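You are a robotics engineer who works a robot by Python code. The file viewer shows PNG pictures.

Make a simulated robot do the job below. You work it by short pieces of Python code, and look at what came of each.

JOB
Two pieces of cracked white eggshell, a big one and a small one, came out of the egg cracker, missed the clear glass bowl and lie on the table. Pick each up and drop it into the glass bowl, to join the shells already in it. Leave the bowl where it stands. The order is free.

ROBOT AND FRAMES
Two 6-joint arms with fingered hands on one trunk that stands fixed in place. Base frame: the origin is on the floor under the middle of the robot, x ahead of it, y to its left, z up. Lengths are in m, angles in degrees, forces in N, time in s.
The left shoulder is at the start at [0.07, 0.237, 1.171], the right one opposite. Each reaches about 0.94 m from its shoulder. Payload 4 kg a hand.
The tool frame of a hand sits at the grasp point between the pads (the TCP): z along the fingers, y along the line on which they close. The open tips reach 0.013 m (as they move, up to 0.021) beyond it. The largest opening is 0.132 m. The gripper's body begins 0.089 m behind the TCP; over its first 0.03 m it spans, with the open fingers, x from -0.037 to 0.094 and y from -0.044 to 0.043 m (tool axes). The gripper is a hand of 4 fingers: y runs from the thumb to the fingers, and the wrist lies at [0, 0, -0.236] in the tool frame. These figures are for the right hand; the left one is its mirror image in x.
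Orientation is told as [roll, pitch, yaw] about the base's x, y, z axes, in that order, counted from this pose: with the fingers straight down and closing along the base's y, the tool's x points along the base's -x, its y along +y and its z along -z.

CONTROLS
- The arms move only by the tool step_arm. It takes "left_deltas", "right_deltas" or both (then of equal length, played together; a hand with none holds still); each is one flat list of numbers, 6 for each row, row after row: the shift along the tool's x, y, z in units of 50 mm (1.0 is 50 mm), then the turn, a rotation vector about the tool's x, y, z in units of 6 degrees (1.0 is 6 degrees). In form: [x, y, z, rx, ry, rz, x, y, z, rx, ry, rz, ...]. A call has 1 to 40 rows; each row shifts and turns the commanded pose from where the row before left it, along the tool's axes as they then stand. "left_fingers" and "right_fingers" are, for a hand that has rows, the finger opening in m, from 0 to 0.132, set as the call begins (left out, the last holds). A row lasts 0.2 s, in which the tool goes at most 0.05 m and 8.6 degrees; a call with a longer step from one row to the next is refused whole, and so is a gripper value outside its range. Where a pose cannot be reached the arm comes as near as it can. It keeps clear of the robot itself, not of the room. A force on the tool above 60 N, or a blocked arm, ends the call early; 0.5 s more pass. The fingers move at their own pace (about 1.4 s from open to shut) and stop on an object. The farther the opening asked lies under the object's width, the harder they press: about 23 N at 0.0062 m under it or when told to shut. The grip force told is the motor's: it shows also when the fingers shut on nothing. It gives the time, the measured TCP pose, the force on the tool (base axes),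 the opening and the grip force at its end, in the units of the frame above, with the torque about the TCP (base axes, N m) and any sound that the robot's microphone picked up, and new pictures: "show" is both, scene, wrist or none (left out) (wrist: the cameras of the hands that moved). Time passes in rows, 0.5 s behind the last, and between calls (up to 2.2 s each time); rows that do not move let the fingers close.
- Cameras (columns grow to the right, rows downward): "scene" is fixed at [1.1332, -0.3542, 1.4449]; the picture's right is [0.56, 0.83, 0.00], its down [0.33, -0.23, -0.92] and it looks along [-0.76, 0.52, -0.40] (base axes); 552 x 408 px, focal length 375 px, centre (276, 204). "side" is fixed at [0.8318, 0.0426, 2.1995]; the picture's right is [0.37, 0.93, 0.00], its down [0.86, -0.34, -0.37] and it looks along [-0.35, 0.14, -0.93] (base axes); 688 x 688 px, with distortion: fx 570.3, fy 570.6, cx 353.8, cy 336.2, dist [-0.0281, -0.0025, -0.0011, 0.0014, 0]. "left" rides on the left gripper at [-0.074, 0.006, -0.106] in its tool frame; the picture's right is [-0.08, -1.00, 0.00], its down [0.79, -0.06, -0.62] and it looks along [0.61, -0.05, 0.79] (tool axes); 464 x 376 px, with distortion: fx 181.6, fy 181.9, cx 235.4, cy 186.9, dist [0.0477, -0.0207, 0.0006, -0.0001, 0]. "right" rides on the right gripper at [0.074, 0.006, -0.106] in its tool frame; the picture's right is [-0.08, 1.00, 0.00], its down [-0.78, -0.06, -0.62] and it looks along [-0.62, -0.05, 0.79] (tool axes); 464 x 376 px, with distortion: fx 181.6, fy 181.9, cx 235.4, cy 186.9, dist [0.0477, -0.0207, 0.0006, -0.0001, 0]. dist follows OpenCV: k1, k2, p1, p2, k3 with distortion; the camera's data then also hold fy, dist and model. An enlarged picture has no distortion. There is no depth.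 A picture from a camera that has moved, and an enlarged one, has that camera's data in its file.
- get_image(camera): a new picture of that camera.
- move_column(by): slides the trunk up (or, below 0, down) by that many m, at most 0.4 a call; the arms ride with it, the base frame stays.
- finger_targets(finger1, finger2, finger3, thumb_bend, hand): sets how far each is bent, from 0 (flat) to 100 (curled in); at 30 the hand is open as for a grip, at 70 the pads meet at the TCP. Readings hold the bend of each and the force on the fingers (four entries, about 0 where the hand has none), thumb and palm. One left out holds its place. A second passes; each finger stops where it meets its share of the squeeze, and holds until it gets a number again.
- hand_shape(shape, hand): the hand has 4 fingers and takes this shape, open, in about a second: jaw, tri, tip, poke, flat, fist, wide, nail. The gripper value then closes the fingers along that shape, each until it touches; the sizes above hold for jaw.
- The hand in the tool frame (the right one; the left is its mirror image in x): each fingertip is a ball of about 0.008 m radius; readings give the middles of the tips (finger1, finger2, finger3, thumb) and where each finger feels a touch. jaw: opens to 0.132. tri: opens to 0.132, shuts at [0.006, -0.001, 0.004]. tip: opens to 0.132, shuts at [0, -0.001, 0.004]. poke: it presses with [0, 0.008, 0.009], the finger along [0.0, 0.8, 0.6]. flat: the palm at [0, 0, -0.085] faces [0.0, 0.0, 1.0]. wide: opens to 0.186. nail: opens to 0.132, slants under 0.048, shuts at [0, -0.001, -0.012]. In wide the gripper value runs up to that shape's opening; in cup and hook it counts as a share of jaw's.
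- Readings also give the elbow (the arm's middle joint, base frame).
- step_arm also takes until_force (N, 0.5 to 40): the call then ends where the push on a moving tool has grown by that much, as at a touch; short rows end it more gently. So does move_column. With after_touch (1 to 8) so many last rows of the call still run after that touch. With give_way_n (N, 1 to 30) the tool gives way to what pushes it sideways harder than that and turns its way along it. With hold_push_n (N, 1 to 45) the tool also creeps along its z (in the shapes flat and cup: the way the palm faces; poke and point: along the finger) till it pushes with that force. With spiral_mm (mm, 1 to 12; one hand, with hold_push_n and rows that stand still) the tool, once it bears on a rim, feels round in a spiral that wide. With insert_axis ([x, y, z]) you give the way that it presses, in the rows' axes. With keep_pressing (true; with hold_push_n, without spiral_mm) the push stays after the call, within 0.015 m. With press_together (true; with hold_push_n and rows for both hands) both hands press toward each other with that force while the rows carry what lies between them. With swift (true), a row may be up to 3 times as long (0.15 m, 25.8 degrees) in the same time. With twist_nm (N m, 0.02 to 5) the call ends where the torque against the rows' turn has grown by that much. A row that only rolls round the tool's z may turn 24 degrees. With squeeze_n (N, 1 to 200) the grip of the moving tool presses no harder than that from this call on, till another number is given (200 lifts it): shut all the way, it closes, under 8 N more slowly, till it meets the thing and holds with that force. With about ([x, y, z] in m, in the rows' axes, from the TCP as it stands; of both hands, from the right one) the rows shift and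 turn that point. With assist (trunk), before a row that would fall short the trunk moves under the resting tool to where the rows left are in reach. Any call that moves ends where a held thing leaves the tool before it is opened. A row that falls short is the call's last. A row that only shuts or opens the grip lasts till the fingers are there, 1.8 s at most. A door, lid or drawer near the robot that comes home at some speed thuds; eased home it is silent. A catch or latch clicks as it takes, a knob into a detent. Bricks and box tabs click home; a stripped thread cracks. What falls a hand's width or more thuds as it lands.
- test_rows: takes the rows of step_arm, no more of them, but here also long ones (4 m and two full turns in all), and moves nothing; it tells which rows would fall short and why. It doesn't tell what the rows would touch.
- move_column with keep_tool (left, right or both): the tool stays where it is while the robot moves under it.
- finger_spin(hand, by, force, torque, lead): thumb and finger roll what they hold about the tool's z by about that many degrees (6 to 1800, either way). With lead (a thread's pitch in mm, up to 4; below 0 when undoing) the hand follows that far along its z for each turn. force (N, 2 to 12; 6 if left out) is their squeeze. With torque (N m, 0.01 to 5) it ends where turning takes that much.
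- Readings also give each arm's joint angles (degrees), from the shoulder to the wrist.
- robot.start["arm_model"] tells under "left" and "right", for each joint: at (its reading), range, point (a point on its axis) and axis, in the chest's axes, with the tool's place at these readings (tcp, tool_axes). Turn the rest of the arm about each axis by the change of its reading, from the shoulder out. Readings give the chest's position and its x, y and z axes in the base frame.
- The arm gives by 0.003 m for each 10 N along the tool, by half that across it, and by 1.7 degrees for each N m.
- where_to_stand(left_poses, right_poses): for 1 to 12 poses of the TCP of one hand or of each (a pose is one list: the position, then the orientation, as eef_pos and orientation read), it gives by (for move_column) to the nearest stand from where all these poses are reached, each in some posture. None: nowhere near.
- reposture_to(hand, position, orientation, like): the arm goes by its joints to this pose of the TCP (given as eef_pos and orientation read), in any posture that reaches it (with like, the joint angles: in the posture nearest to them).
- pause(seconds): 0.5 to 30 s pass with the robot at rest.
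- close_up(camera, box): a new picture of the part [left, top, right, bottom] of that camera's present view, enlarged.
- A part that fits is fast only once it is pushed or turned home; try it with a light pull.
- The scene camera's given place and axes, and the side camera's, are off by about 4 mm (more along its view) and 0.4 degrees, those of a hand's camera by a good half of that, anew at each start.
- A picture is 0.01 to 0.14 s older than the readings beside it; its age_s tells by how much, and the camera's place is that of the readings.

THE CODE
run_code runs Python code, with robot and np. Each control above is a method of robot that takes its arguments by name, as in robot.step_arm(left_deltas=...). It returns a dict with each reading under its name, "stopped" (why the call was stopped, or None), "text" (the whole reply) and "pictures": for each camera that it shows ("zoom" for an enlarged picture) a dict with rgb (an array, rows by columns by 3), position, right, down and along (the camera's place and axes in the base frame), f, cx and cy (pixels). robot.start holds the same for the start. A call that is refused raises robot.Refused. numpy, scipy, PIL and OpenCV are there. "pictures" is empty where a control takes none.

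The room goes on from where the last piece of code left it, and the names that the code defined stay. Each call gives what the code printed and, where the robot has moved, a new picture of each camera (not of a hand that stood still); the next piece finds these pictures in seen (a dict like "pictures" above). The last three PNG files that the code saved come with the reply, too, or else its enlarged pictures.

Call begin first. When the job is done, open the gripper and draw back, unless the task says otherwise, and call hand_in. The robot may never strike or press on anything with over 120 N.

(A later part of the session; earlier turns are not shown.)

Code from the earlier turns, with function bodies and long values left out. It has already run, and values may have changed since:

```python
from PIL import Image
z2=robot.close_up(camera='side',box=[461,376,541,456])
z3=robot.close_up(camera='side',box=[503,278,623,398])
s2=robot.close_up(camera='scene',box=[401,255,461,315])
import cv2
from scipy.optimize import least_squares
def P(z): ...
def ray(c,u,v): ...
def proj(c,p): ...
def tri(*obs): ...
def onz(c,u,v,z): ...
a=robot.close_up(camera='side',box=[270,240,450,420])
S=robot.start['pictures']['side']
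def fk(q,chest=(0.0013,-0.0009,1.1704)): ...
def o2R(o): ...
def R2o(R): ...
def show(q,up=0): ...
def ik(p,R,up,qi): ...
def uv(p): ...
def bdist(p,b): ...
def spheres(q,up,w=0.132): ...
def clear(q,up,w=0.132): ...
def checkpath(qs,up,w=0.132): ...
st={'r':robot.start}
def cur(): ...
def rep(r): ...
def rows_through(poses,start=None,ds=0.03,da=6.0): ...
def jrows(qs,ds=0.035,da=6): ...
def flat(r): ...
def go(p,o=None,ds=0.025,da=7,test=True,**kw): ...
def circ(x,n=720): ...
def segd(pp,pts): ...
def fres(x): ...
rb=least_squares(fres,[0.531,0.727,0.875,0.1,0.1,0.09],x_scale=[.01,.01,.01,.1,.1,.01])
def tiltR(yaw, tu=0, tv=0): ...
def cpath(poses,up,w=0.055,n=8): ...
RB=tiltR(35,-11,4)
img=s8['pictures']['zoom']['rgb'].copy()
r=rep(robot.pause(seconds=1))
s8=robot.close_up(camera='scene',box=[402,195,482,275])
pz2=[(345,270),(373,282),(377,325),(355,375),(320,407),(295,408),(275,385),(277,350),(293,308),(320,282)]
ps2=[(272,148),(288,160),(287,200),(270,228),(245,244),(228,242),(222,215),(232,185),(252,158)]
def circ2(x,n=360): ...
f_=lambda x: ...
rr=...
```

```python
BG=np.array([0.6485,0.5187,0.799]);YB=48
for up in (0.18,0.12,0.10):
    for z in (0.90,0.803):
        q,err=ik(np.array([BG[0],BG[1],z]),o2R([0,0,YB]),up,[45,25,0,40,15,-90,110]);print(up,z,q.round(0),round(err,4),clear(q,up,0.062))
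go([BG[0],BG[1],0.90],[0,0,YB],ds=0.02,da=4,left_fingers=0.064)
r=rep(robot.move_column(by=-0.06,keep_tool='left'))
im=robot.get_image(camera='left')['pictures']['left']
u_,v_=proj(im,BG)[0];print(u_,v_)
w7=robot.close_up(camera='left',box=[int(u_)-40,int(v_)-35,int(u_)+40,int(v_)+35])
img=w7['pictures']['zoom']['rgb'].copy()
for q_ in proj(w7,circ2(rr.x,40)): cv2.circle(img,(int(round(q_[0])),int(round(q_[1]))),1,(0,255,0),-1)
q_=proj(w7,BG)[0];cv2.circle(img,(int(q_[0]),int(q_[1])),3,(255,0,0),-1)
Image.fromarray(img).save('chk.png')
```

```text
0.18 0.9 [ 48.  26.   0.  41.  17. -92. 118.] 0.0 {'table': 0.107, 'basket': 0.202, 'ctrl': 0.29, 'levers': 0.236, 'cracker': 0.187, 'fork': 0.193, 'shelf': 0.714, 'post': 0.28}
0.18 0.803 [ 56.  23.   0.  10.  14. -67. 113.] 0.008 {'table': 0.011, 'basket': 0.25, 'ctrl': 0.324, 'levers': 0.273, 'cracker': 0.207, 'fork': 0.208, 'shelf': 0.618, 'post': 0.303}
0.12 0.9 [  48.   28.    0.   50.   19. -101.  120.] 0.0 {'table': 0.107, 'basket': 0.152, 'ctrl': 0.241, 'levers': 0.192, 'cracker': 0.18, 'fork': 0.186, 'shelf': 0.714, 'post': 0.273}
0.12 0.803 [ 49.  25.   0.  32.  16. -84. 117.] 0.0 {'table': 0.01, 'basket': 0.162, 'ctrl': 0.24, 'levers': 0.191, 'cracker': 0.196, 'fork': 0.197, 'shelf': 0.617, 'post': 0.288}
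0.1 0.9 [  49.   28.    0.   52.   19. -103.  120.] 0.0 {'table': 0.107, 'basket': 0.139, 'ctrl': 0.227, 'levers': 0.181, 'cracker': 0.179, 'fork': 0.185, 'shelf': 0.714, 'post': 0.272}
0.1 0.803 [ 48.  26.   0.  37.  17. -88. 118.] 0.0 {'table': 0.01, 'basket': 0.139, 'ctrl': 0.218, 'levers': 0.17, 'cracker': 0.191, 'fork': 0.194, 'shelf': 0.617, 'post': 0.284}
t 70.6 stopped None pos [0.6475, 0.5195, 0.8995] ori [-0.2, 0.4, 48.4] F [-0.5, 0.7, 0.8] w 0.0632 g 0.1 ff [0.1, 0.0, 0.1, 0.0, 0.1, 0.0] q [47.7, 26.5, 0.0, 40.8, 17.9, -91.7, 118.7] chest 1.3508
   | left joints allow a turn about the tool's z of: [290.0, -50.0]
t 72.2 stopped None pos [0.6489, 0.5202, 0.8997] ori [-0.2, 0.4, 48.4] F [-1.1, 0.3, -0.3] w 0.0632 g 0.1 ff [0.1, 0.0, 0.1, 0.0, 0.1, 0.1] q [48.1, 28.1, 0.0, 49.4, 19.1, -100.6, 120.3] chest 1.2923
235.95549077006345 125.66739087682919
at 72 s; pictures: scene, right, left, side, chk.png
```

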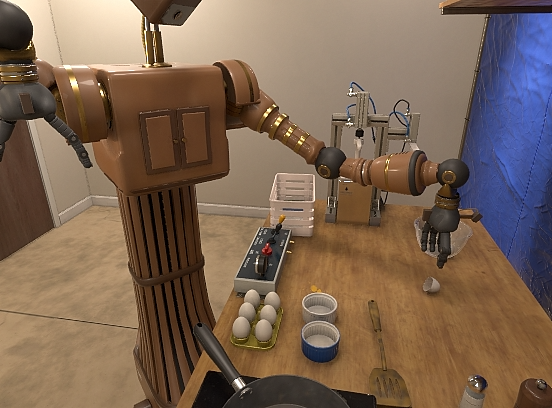

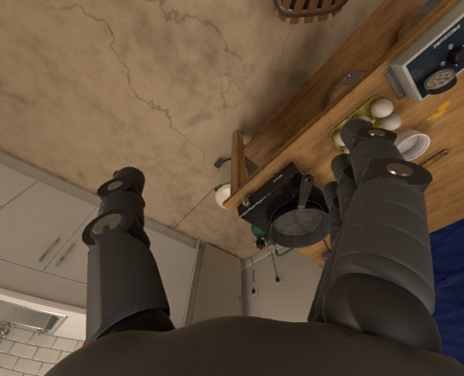

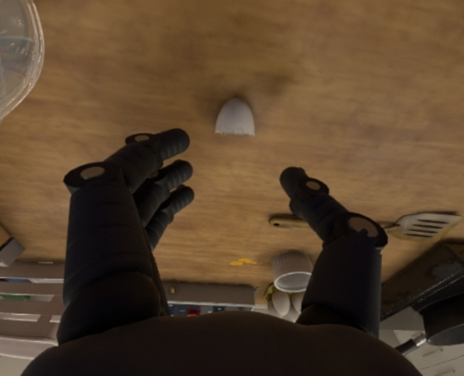

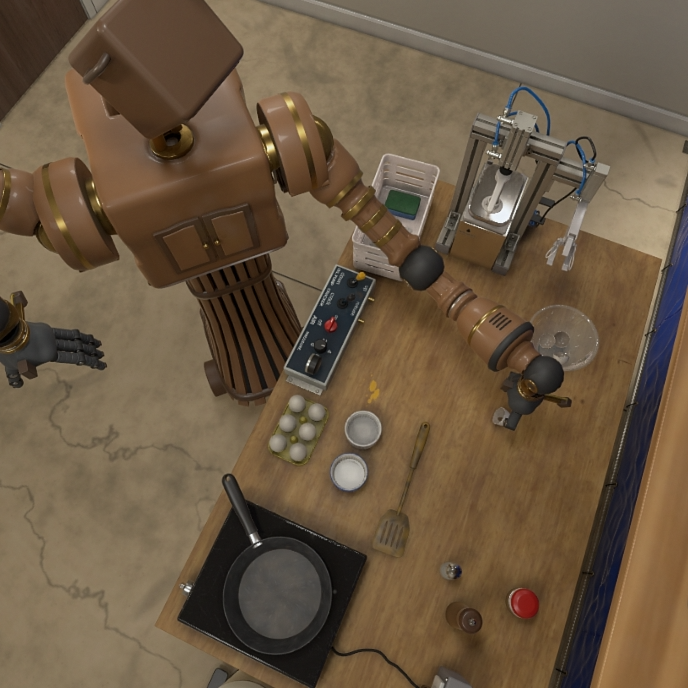

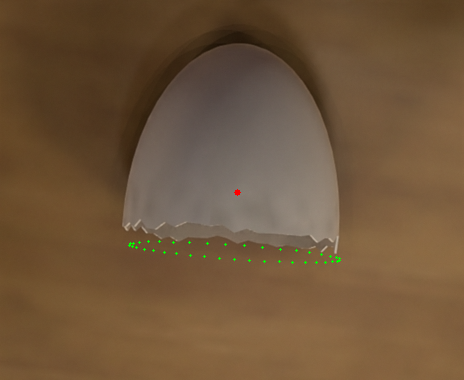

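```python
RG=o2R([0,0,YB])
BG2=BG-0.0015*RG[:,0]+0.001*RG[:,1]+[0,0,0.001]
G=BG2+0.001*RG[:,1]
go([G[0],G[1],0.84],RG,ds=0.008)
def look(pt):
    im=robot.get_image(camera='left')['pictures']['left']
    u_,v_=proj(im,pt)[0]
    w=robot.close_up(camera='left',box=[int(u_)-80,int(v_)-65,int(u_)+80,int(v_)+65])
    img=w['pictures']['zoom']['rgb'].copy()
    q_=proj(w,pt)[0];cv2.circle(img,(int(q_[0]),int(q_[1])),3,(255,0,0),-1)
    Image.fromarray(img).save('chk.png');return w
w8=look(BG2)
Image.fromarray(robot.close_up(camera='scene',box=[395,240,475,310])['pictures']['zoom']['rgb']).save('sc.png')
```

```text
t 74.2 stopped None pos [0.6472, 0.5205, 0.8404] ori [-0.2, -0.1, 48.0] F [0.0, 0.1, -0.1] w 0.0632 g 0.0 ff [0.1, 0.0, 0.0, 0.0, 0.0, 0.1] q [47.2, 26.5, 0.0, 41.4, 17.9, -91.4, 118.3] chest 1.2922
   | left joints allow a turn about the tool's z of: [290.0, -50.0]
at 74 s; pictures: scene, left, side, chk.png, sc.png
```

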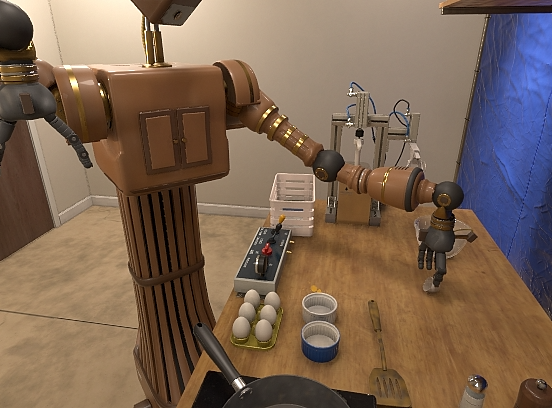

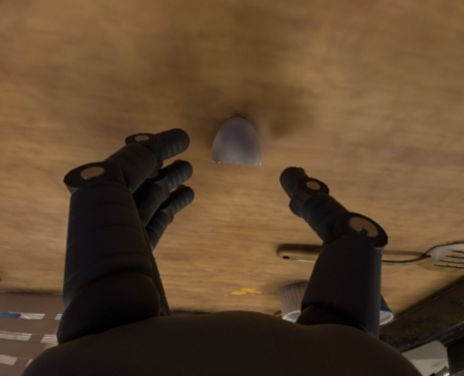

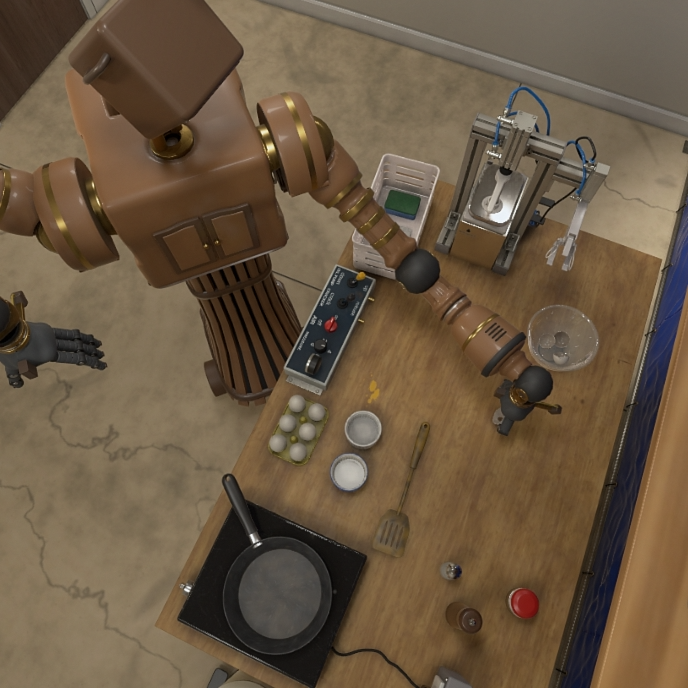

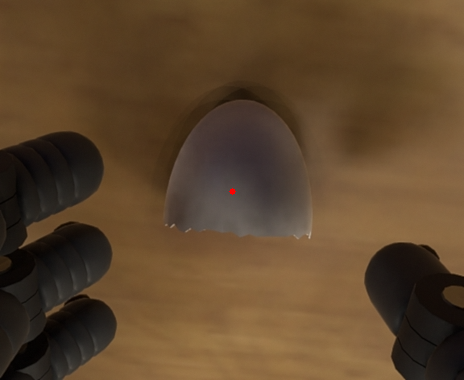

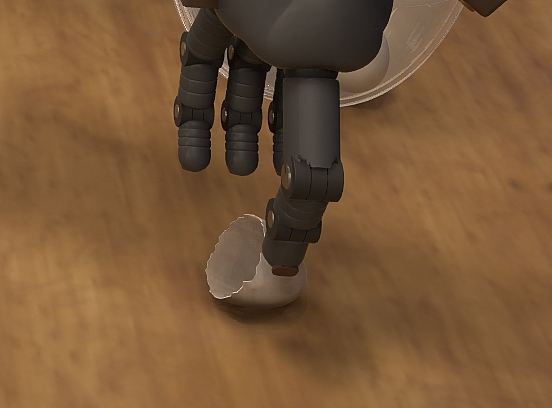

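```python
BG2=BG2+0.002*RG[:,0]-0.0018*RG[:,1]
G=BG2+0.001*RG[:,1]
go([G[0],G[1],0.8035],RG,ds=0.005,until_force=4)
w8=look(BG2)
Image.fromarray(robot.close_up(camera='scene',box=[395,240,475,310])['pictures']['zoom']['rgb']).save('sc.png')
```

```text
t 76.1 stopped None pos [0.6482, 0.5185, 0.8024] ori [0.2, 0.0, 47.8] F [0.3, -0.5, 0.0] w 0.0632 g 0.0 ff [0.1, 0.1, 0.1, 0.1, 0.0, 0.1] q [49.5, 25.0, 0.0, 31.7, 15.8, -84.4, 116.7] chest 1.2922
   | left joints allow a turn about the tool's z of: [280.0, -50.0]
at 76 s; pictures: scene, left, side, chk.png, sc.png
```

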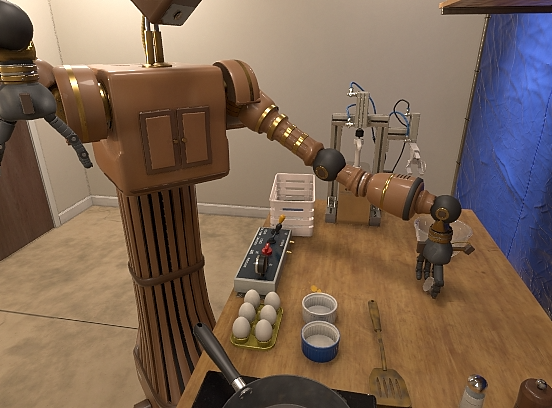

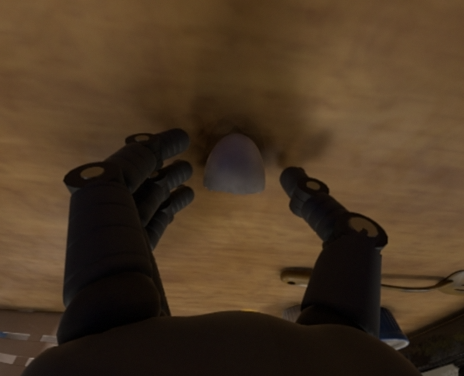

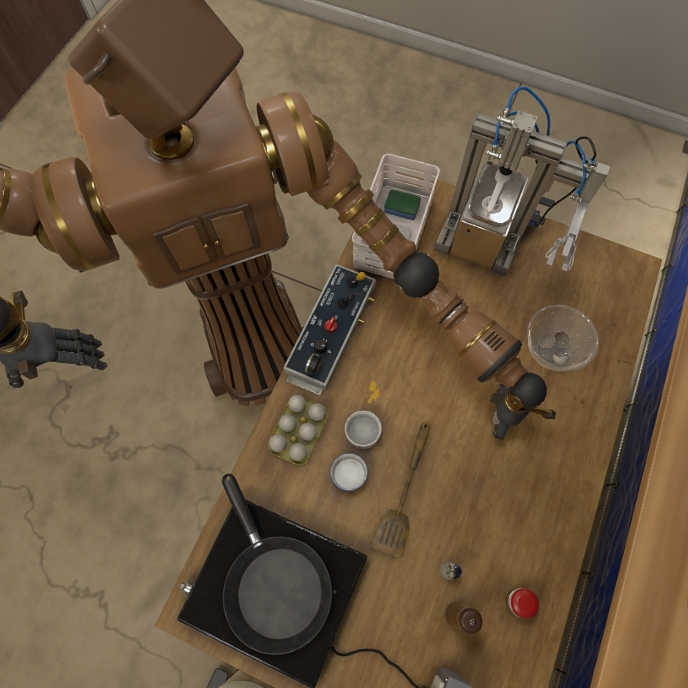

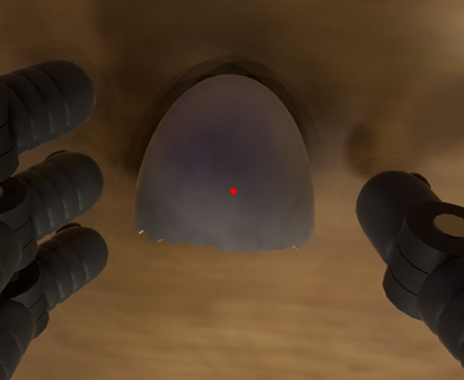

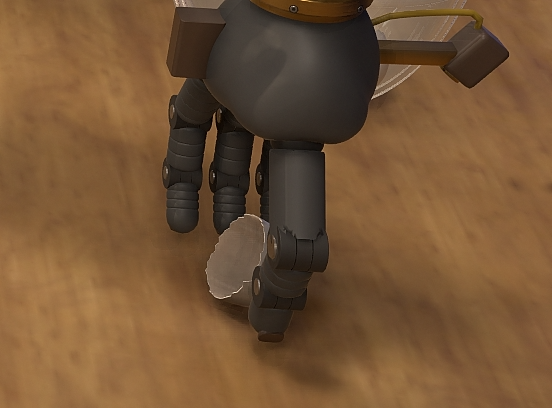

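```python
r=rep(robot.step_arm(left_deltas=[0.002/0.05,0.001/0.05,0,0,0,0, 0,0,0,0,0,0],left_fingers=0.052,squeeze_n=1.5))
for w_ in (0.046,0.040,0.034,0.028):
    r=rep(robot.step_arm(left_deltas=[0]*12,left_fingers=w_,squeeze_n=1.5));print(r['left_fingertips'])
w8=look(BG2)
Image.fromarray(robot.close_up(camera='scene',box=[395,240,475,310])['pictures']['zoom']['rgb']).save('sc.png')
```

```text
t 77.0 stopped None pos [0.6453, 0.5189, 0.8038] ori [0.2, 0.0, 47.8] F [0.8, -0.2, -0.9] w 0.0535 g 0.0 ff [0.0, 0.1, 0.0, 0.1, 0.1, 0.1] q [48.7, 25.2, 0.0, 33.0, 16.1, -84.9, 117.0] chest 1.2922
   | left joints allow a turn about the tool's z of: [290.0, -50.0]
t 78.2 stopped None pos [0.6448, 0.5176, 0.8045] ori [0.2, 0.0, 47.8] F [0.4, 0.1, -0.3] w 0.0457 g 0.0 ff [0.0, 0.0, 0.1, 0.0, 0.0, 0.0] q [48.5, 25.1, 0.0, 33.3, 16.1, -85.0, 117.1] chest 1.2922
   | left joints allow a turn about the tool's z of: [290.0, -50.0]
[[-0.0231, 0.0307, 0.0052], [0.0004, 0.0313, 0.0064], [0.0239, 0.0308, 0.0055], [0.0003, -0.032, 0.0036]]
t 79.5 stopped None pos [0.6448, 0.5177, 0.8045] ori [0.2, 0.0, 47.8] F [0.2, -0.3, -0.3] w 0.0397 g 0.9 ff [0.0, 0.7, 0.1, 0.0, 0.7, 0.0] q [48.6, 25.1, 0.0, 33.3, 16.1, -85.0, 117.1] chest 1.2922
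   | left joints allow a turn about the tool's z of: [290.0, -50.0]
[[-0.0221, 0.0308, 0.0047], [0.0004, 0.0292, 0.0058], [0.0234, 0.029, 0.0055], [-0.0004, -0.0283, 0.0034]]
t 80.1 stopped None pos [0.6447, 0.5177, 0.8045] ori [0.2, 0.0, 47.8] F [0.1, 0.0, -0.3] w 0.0399 g 1.4 ff [0.0, 1.1, 0.0, 0.1, 1.1, 0.0] q [48.6, 25.1, 0.0, 33.3, 16.1, -85.0, 117.1] chest 1.2922
   | left joints allow a turn about the tool's z of: [290.0, -50.0]
[[-0.0231, 0.0289, 0.0049], [-0.0004, 0.0297, 0.0048], [0.0234, 0.029, 0.0055], [-0.0004, -0.0283, 0.0034]]
t 80.7 stopped None pos [0.6448, 0.5177, 0.8045] ori [0.2, 0.0, 47.8] F [0.4, -0.1, -0.7] w 0.0394 g 1.9 ff [0.0, 0.9, 0.0, 0.0, 1.0, 0.0] q [48.6, 25.1, 0.0, 33.3, 16.1, -85.0, 117.1] chest 1.2922
   | left joints allow a turn about the tool's z of: [290.0, -50.0]
[[-0.0231, 0.0289, 0.0049], [-0.0005, 0.0295, 0.0058], [0.023, 0.0285, 0.0055], [-0.0004, -0.0283, 0.0034]]
at 81 s; pictures: scene, left, side, chk.png, sc.png
```

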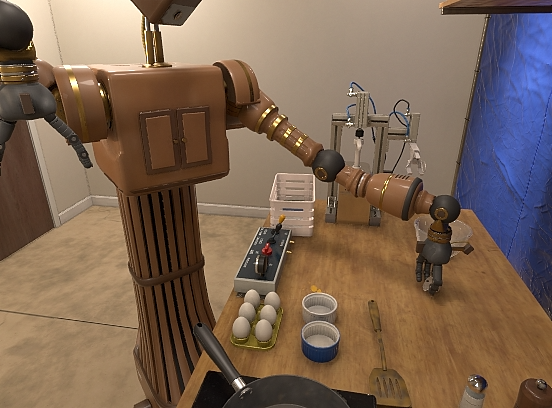

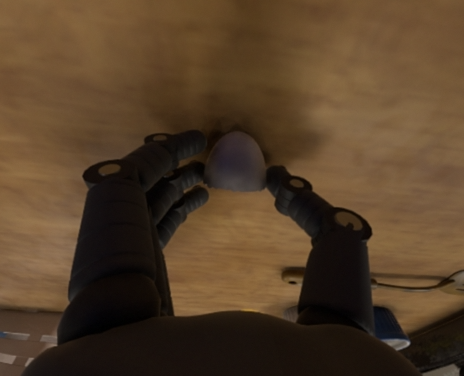

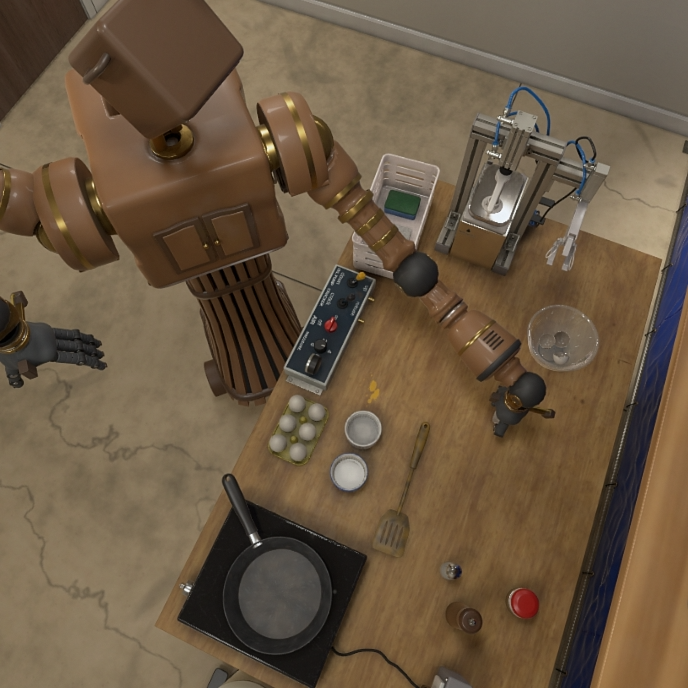

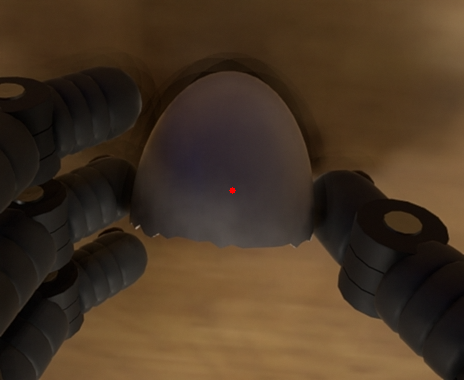

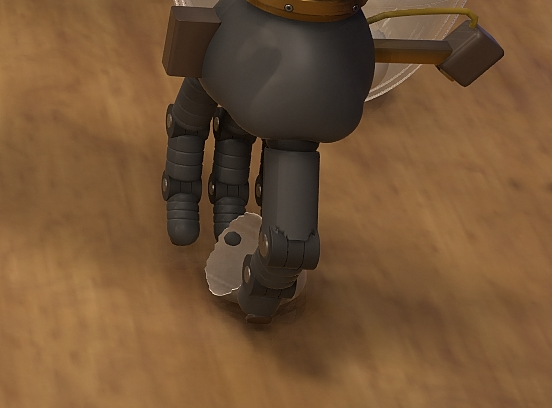

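```python
p0,_=cur()
go([p0[0],p0[1],p0[2]+0.03],None,ds=0.005)
go([p0[0],p0[1],0.87],None,ds=0.01)
w9=robot.close_up(camera='left',box=[157,114,317,244])
s9=robot.close_up(camera='scene',box=[395,225,475,300])
```

```text
t 82.4 stopped None pos [0.6448, 0.5184, 0.8328] ori [0.2, 0.0, 47.8] F [0.0, 0.0, 0.4] w 0.0394 g 1.4 ff [0.0, 1.0, 0.1, 0.1, 1.0, 0.1] q [47.0, 26.1, 0.0, 40.8, 17.2, -90.9, 118.4] chest 1.2922
   | left joints allow a turn about the tool's z of: [290.0, -50.0]
t 83.5 stopped None pos [0.6447, 0.5168, 0.871] ori [0.2, 0.0, 47.8] F [-0.3, -0.3, 0.3] w 0.0394 g 1.6 ff [0.1, 0.8, 0.0, 0.0, 0.9, 0.1] q [46.6, 27.2, 0.0, 47.5, 18.2, -97.1, 119.8] chest 1.2922
   | left joints allow a turn about the tool's z of: [290.0, -50.0]
at 84 s; pictures: scene, left, side, 148_zoom.png, 149_zoom.png
```

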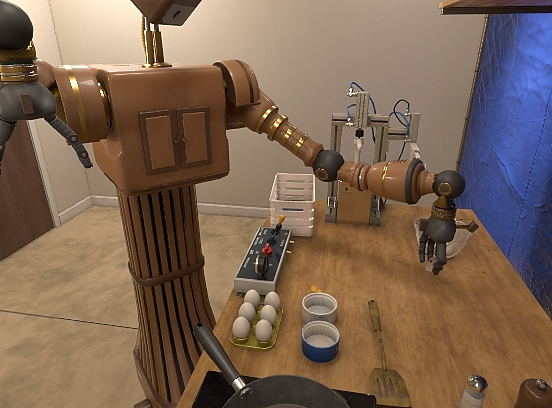

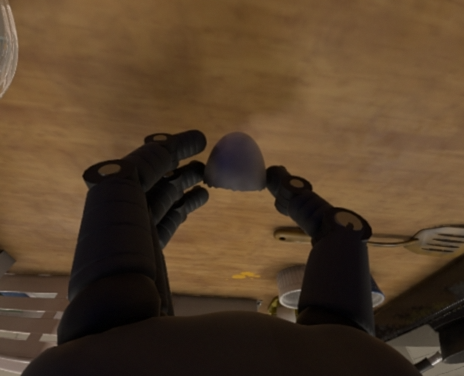

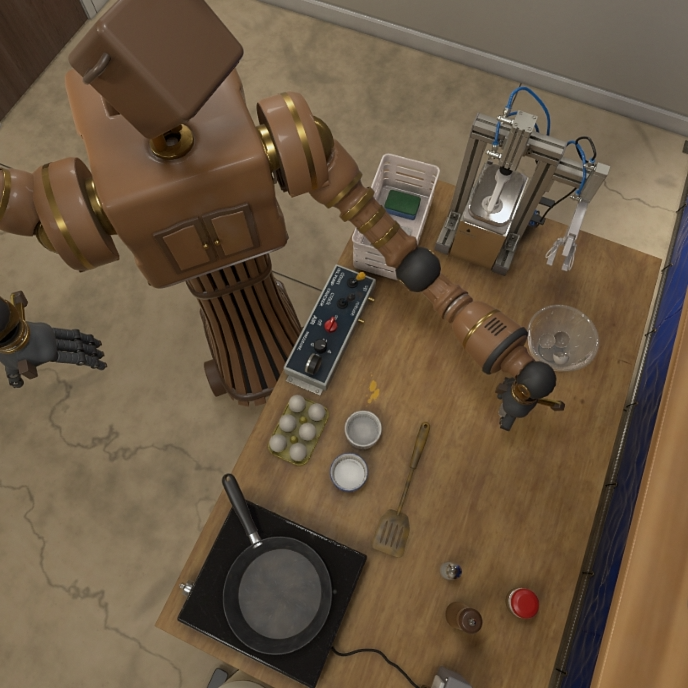

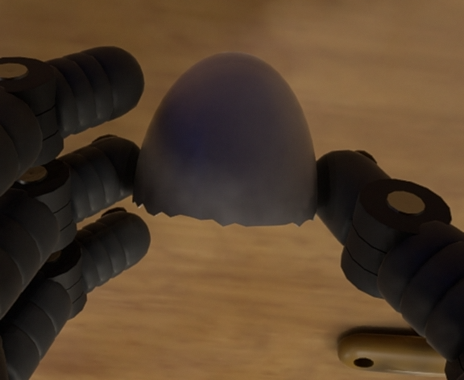

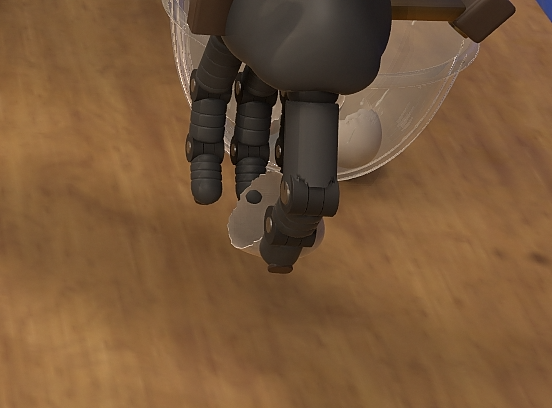

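```python
up=st['r']['chest position'][2]-1.1704
RB=tiltR(38,-10,2)
cpath([([0.635,0.54,0.932],o2R([0,0,46])),([0.585,0.64,0.932],RB),([0.533,0.718,0.925],RB),([0.523,0.727,0.864],RB)],up)
go([0.635,0.54,0.932],[0,0,46],ds=0.012)
r=rep(robot.move_column(by=0.04,keep_tool='left'))
up=st['r']['chest position'][2]-1.1704
cpath([([0.585,0.64,0.932],RB),([0.533,0.718,0.925],RB),([0.523,0.727,0.864],RB)],up)
go([0.585,0.64,0.932],RB,ds=0.012,da=3)
```

```text
[0.635 0.54  0.932] 0.0 [  48.   31.    0.   54.   21. -105.  117.] {'table': 0.078, 'basket': 0.145, 'ctrl': 0.232, 'levers': 0.183, 'cracker': 0.165, 'fork': 0.164, 'post': 0.252}
[0.585 0.64  0.932] 0.0 [  48.   37.    0.   48.   14. -103.  101.] {'table': 0.133, 'basket': 0.152, 'ctrl': 0.25, 'levers': 0.202, 'cracker': 0.138, 'fork': 0.114, 'post': 0.21}
[0.533 0.718 0.925] 0.0 [ 46.  45.   0.  43.  20. -98.  95.] {'table': 0.126, 'basket': 0.159, 'ctrl': 0.269, 'levers': 0.221, 'cracker': 0.091, 'fork': 0.029, 'post': 0.137}
[0.523 0.727 0.864] 0.0 [ 45.  44.   0.  34.  19. -88.  93.] {'table': 0.065, 'basket': 0.161, 'ctrl': 0.277, 'levers': 0.228, 'cracker': 0.091, 'fork': 0.029, 'post': 0.135}
t 85.2 stopped None pos [0.6356, 0.5387, 0.9317] ori [-0.3, -0.1, 46.0] F [0.5, -1.0, 1.4] w 0.0394 g 1.7 ff [0.0, 0.9, 0.0, 0.1, 0.9, 0.1] q [47.7, 31.2, 0.0, 54.0, 21.3, -104.8, 117.5] chest 1.2922
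   | left joints allow a turn about the tool's z of: [290.0, -50.0]
t 86.4 stopped None pos [0.6348, 0.5398, 0.9309] ori [-0.2, 0.0, 46.0] F [0.4, -0.5, -0.4] w 0.0394 g 1.6 ff [0.1, 0.9, 0.0, 0.0, 0.9, 0.1] q [46.4, 30.2, 0.0, 50.1, 20.7, -99.8, 116.8] chest 1.33
[0.585 0.64  0.932] 0.0 [ 47.  36.   0.  44.  14. -98. 101.] {'table': 0.133, 'basket': 0.177, 'ctrl': 0.274, 'levers': 0.223, 'cracker': 0.142, 'fork': 0.114, 'post': 0.215}
[0.533 0.718 0.925] 0.0 [ 45.  44.   0.  38.  19. -92.  95.] {'table': 0.126, 'basket': 0.187, 'ctrl': 0.295, 'levers': 0.245, 'cracker': 0.099, 'fork': 0.029, 'post': 0.137}
[0.523 0.727 0.864] 0.0 [ 50.  42.   0.  22.  16. -80.  91.] {'table': 0.065, 'basket': 0.198, 'ctrl': 0.312, 'levers': 0.262, 'cracker': 0.099, 'fork': 0.029, 'post': 0.135}
t 88.9 stopped None pos [0.5861, 0.6406, 0.9339] ori [10.2, -0.7, 38.0] F [0.3, 0.7, 0.1] w 0.0394 g 1.3 ff [0.0, 0.9, 0.0, 0.1, 0.9, 0.0] q [47.6, 35.9, 0.0, 43.5, 13.2, -97.9, 101.4] chest 1.33
   | left joints allow a turn about the tool's z of: [270.0, -70.0]
at 89 s; pictures: scene, right, left, side
```

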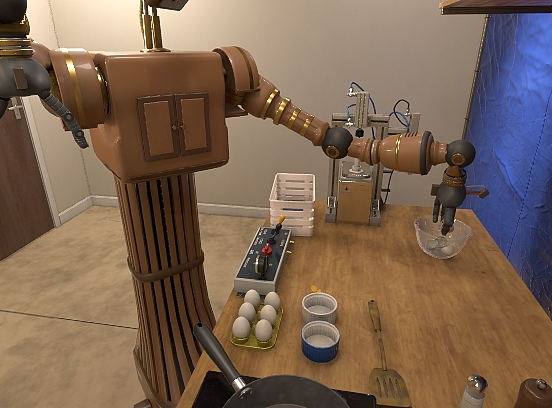

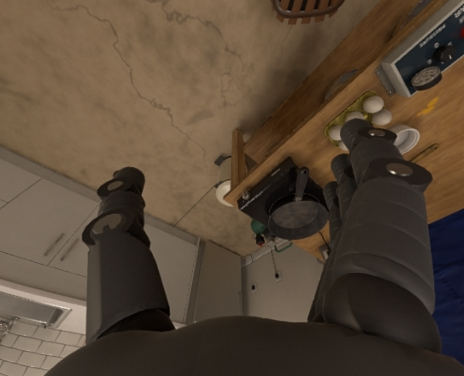

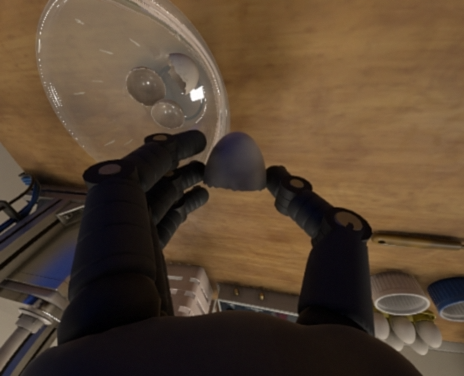

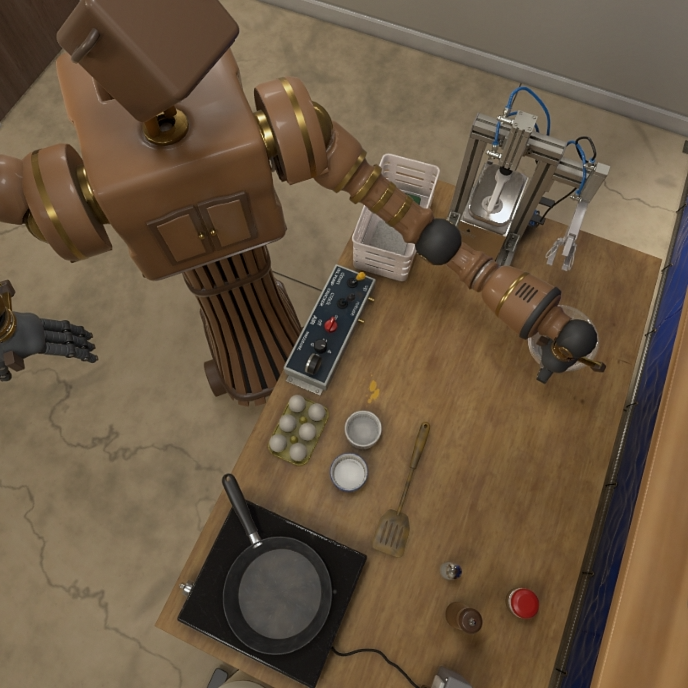

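```python
RB=tiltR(36,-11,4)
go([0.534,0.716,0.925],RB,ds=0.012,da=3)
go([0.523,0.726,0.864],RB,ds=0.007,until_force=4)
w6=robot.close_up(camera='left',box=[95,40,375,280])
s8=robot.close_up(camera='scene',box=[402,195,482,275])
```

```text
t 90.8 stopped None pos [0.534, 0.716, 0.9243] ori [11.3, -2.4, 35.8] F [-0.1, 0.0, 0.0] w 0.0394 g 1.4 ff [0.1, 0.8, 0.0, 0.1, 0.8, 0.0] q [41.8, 43.9, 0.0, 43.8, 19.6, -93.0, 95.2] chest 1.33
   | left joints allow a turn about the tool's z of: [260.0, -70.0]
t 93.7 stopped None pos [0.5239, 0.725, 0.864] ori [11.9, -2.2, 35.9] F [-1.0, 0.0, 0.0] w 0.0394 g 1.2 ff [0.0, 0.8, 0.0, 0.0, 0.9, 0.1] q [43.5, 41.9, 0.0, 31.5, 17.0, -82.5, 92.7] chest 1.33
   | left joints allow a turn about the tool's z of: [260.0, -80.0]
at 94 s; pictures: scene, left, side, 161_zoom.png, 162_zoom.png
```

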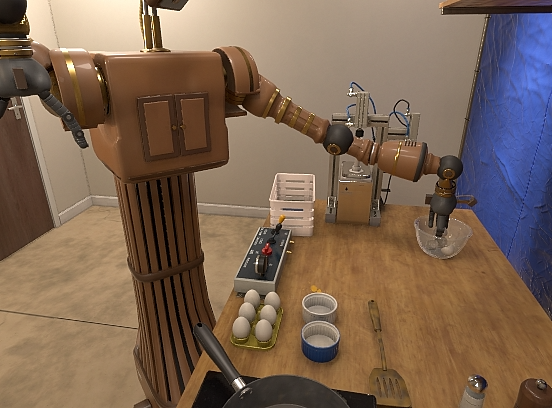

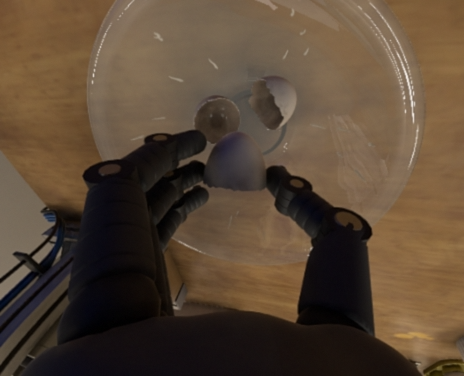

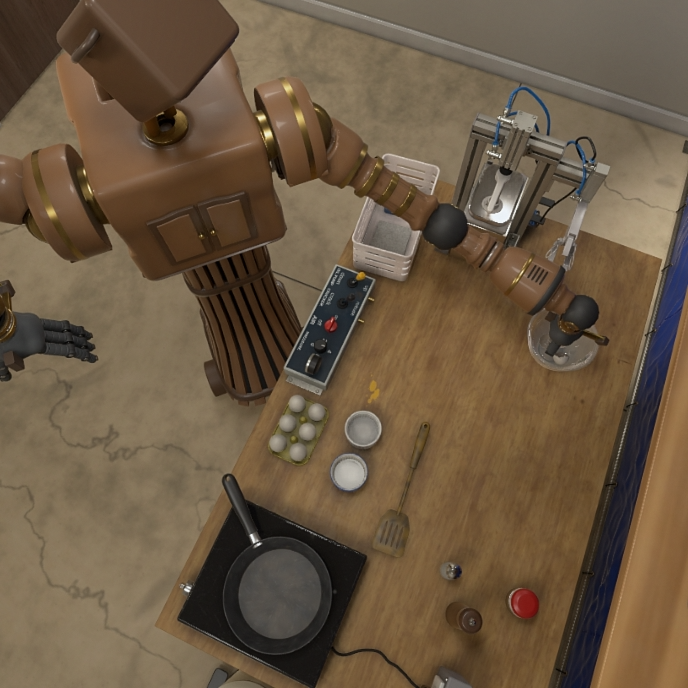

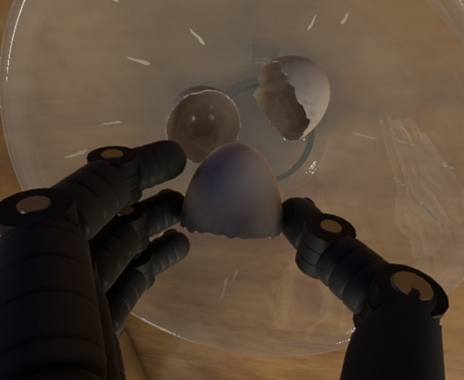

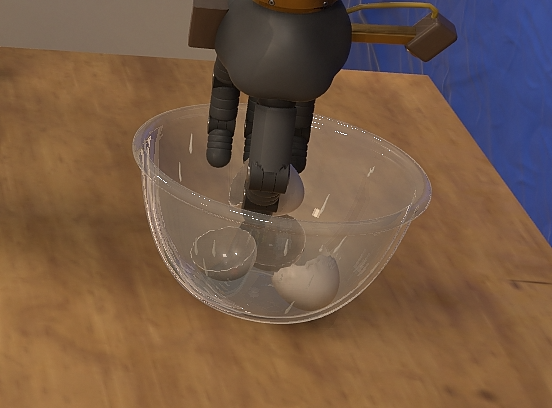

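```python
r=rep(robot.step_arm(left_deltas=[0]*6*4,left_fingers=0.056))
r=rep(robot.pause(seconds=1))
w6=robot.close_up(camera='left',box=[115,40,355,240])
s8=robot.close_up(camera='scene',box=[402,195,482,275])
```

```text
t 95.5 stopped None pos [0.5238, 0.7248, 0.8641] ori [12.0, -2.2, 35.9] F [0.8, -0.2, 0.2] w 0.055 g 0.1 ff [0.0, 0.0, 0.0, 0.1, 0.1, 0.0] q [43.4, 41.9, 0.0, 31.7, 17.1, -82.5, 92.7] chest 1.33
   | left joints allow a turn about the tool's z of: [260.0, -80.0]
t 96.5 stopped None pos [0.5238, 0.7248, 0.8641] ori [12.0, -2.2, 35.9] F [-0.6, -1.1, 0.2] w 0.055 g 0.1 ff [0.0, 0.0, 0.1, 0.0, 0.1, 0.1] q [43.4, 41.9, 0.0, 31.7, 17.1, -82.5, 92.7] chest 1.33
at 97 s; pictures: scene, left, side, 166_zoom.png, 167_zoom.png
```

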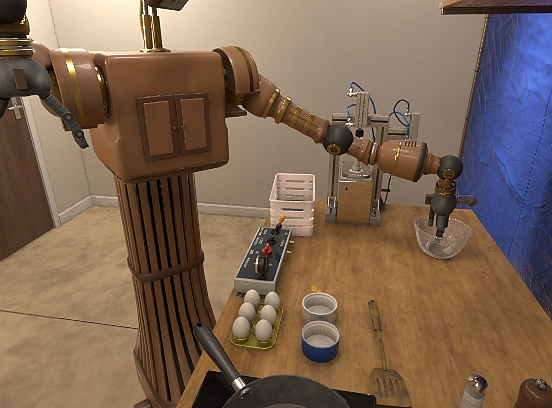

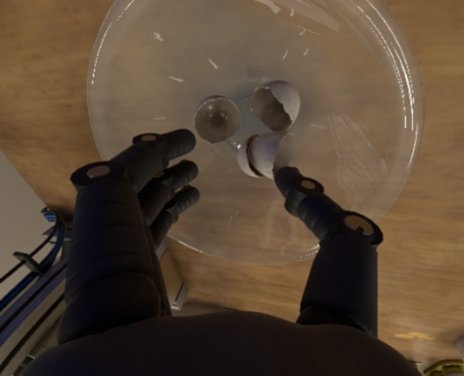

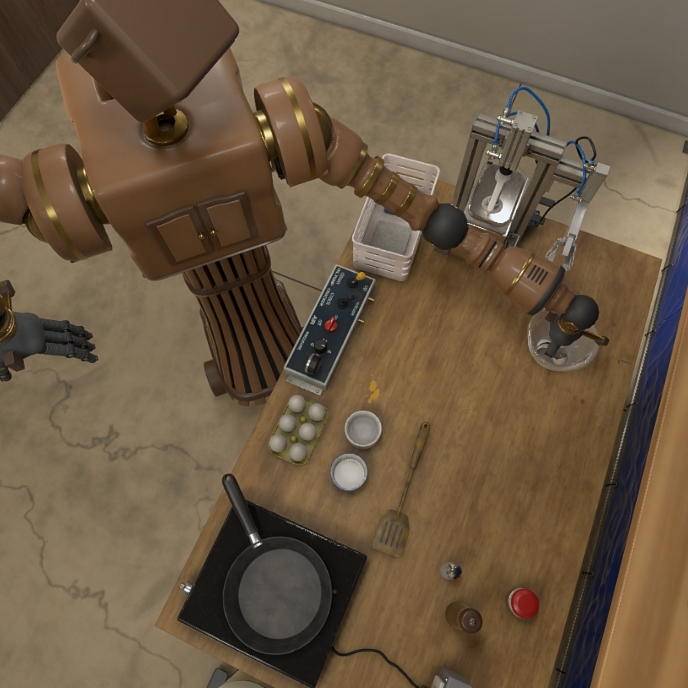

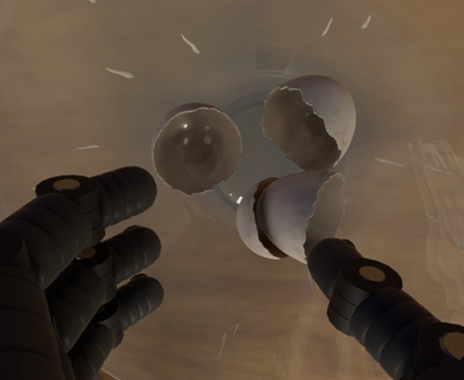

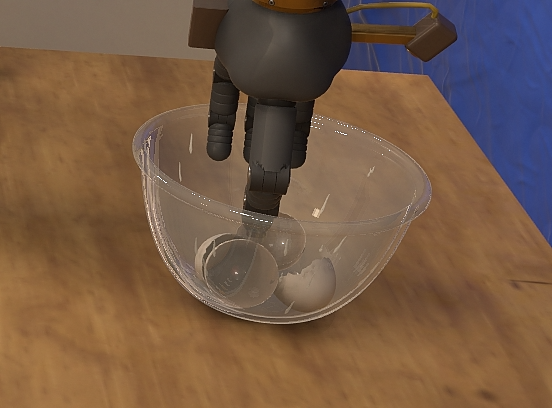

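```python
go([0.536,0.714,0.925],RB,ds=0.012)
go([0.60,0.60,0.94],RB,ds=0.02)
up=st['r']['chest position'][2]-1.1704
RE=tiltR(30,0,12)
cpath([([0.62,0.40,0.98],RE)],up,w=0.132)
go([0.62,0.40,0.98],RE,ds=0.025,da=4,left_fingers=0.132)
r=rep(robot.pause(seconds=2))
zf=robot.close_up(camera='side',box=[503,278,623,398])
sf=robot.close_up(camera='scene',box=[402,195,482,275])
af=robot.close_up(camera='side',box=[270,240,450,420])
now=robot.get_image(camera='side')['pictures']['side']['rgb']
df=np.abs(cv2.GaussianBlur(now,(3,3),0).astype(int)-cv2.GaussianBlur(S['rgb'],(3,3),0).astype(int)).max(2)
Image.fromarray(np.clip(df*4,0,255).astype(np.uint8)).save('diff.png')
Image.fromarray(np.hstack([z3['pictures']['zoom']['rgb'],zf['pictures']['zoom']['rgb']])).save('bowl.png')
Image.fromarray(np.hstack([a['pictures']['zoom']['rgb'],af['pictures']['zoom']['rgb']])).save('ctrl.png')
```

```text
t 98.2 stopped None pos [0.5347, 0.7159, 0.9242] ori [11.4, -2.0, 35.5] F [0.8, -0.4, -0.1] w 0.055 g 0.0 ff [0.0, 0.1, 0.0, 0.0, 0.1, 0.0] q [42.7, 43.8, 0.0, 42.6, 19.2, -92.9, 94.2] chest 1.33
   | left joints allow a turn about the tool's z of: [260.0, -70.0]
t 100.0 stopped None pos [0.5998, 0.5986, 0.9408] ori [11.5, -1.9, 35.9] F [-0.6, 0.5, -0.7] w 0.055 g 0.1 ff [0.0, 0.0, 0.1, 0.0, 0.0, 0.1] q [44.6, 32.7, 0.0, 52.4, 11.3, -102.1, 104.1] chest 1.33
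   | left joints allow a turn about the tool's z of: [270.0, -60.0]
[0.62 0.4  0.98] 0.0 [  32.   19.    0.   89.   10. -112.  116.] {'table': 0.133, 'basket': 0.109, 'ctrl': 0.177, 'levers': 0.12, 'cracker': 0.152, 'fork': 0.133, 'post': 0.238}
t 102.4 stopped None pos [0.6198, 0.4007, 0.9809] ori [3.2, -12.0, 29.7] F [0.4, -0.3, -0.5] w 0.1311 g 0.1 ff [0.0, 0.1, 0.1, 0.0, 0.1, 0.0] q [32.2, 18.9, 0.0, 89.1, 9.4, -112.2, 115.5] chest 1.33
   | left joints allow a turn about the tool's z of: [280.0, -50.0]
t 104.4 stopped None pos [0.6199, 0.401, 0.981] ori [3.2, -11.9, 29.7] F [0.3, -0.1, -0.1] w 0.1311 g 0.1 ff [0.0, 0.0, 0.0, 0.0, 0.1, 0.0] q [32.3, 19.0, 0.0, 89.1, 9.5, -112.2, 115.5] chest 1.33
at 104 s; pictures: scene, left, side, diff.png, bowl.png, ctrl.png
```

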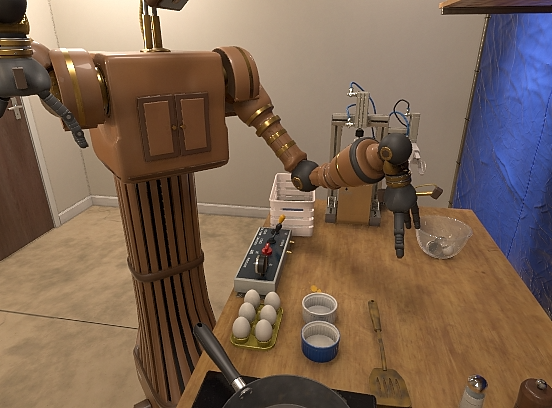

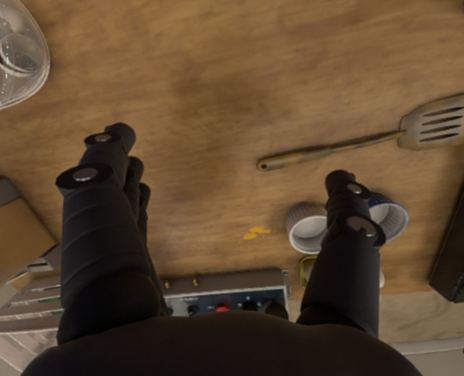

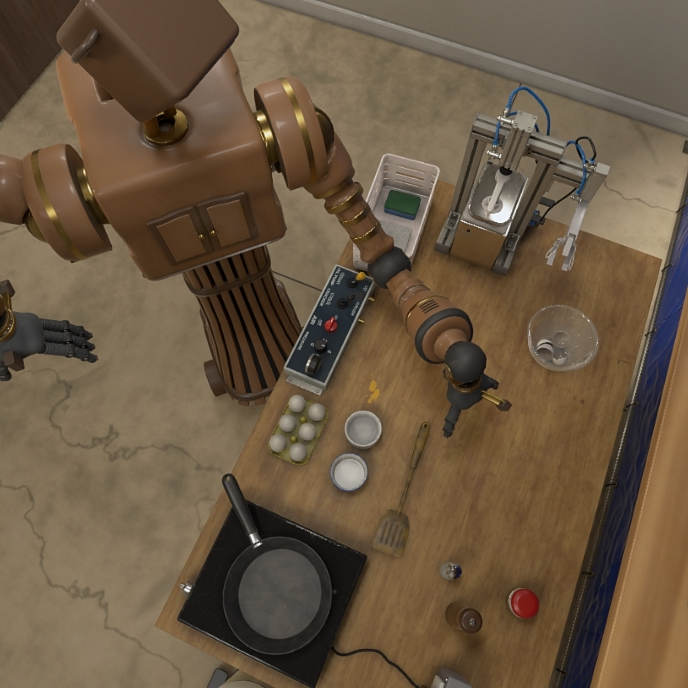

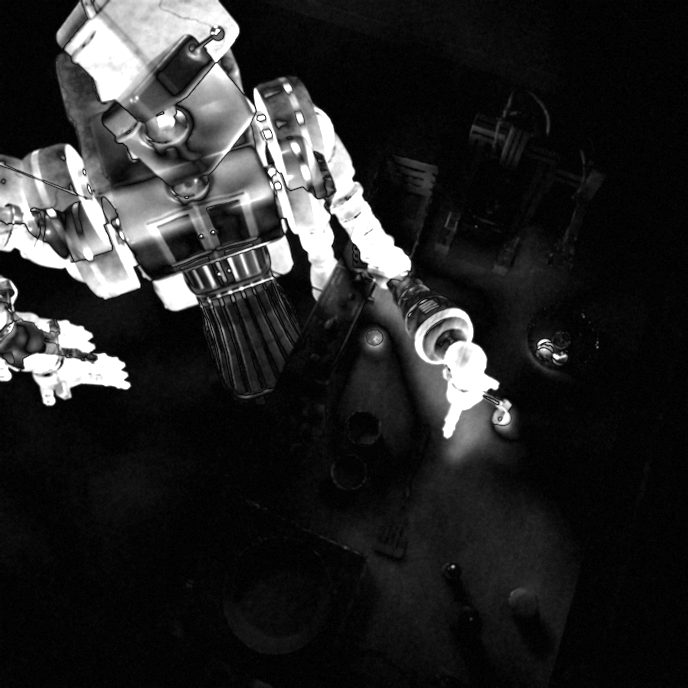

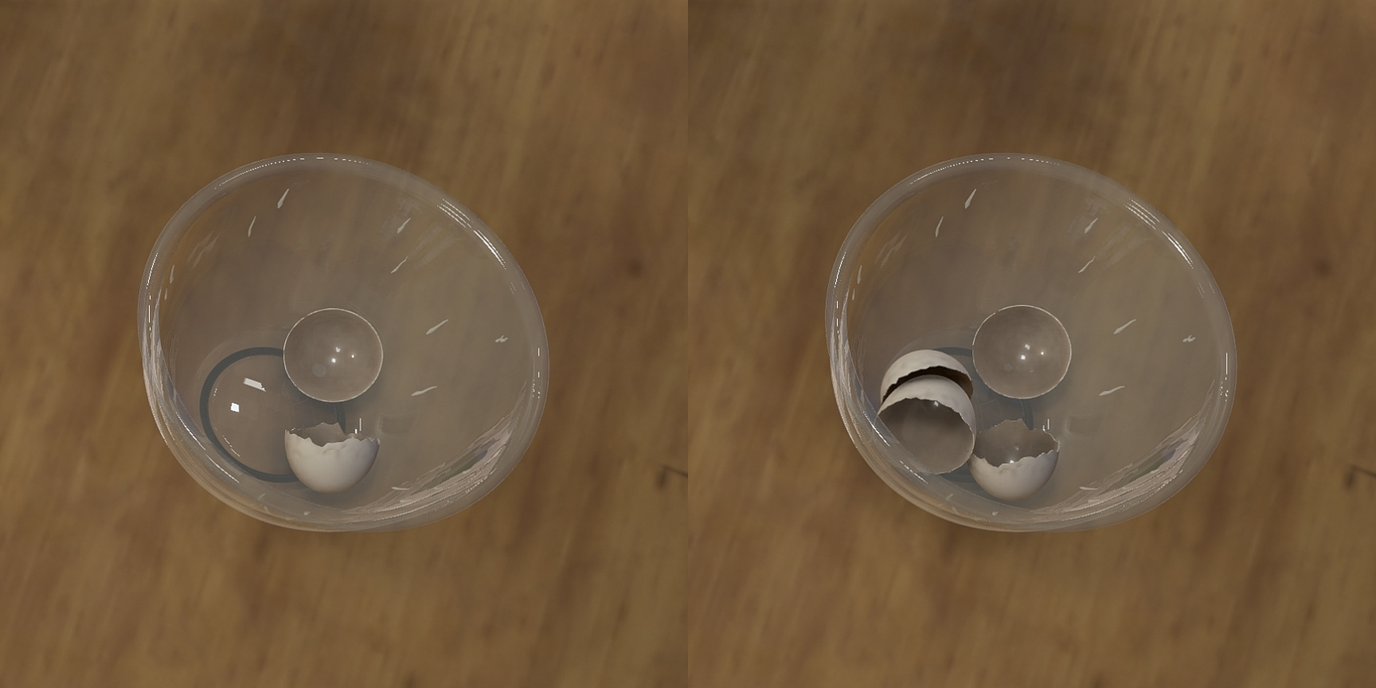

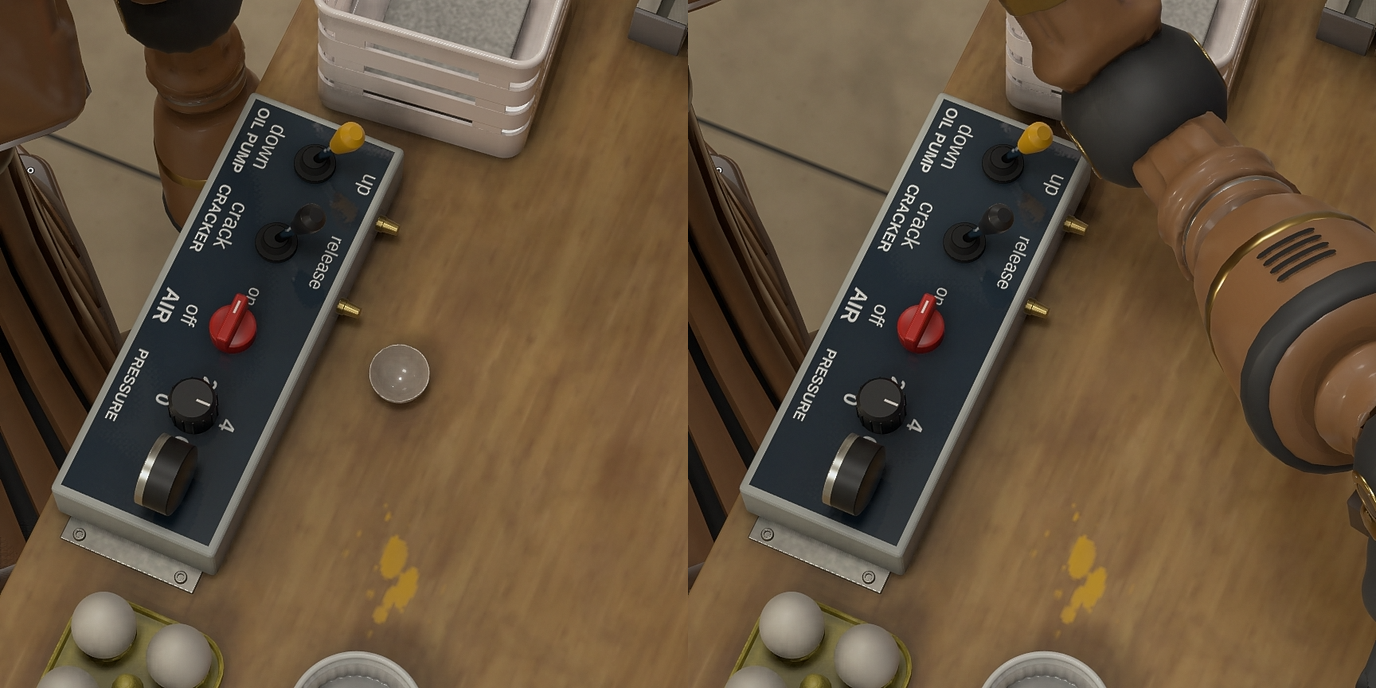

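Request:
hand_in()

```text
Handed in.
```

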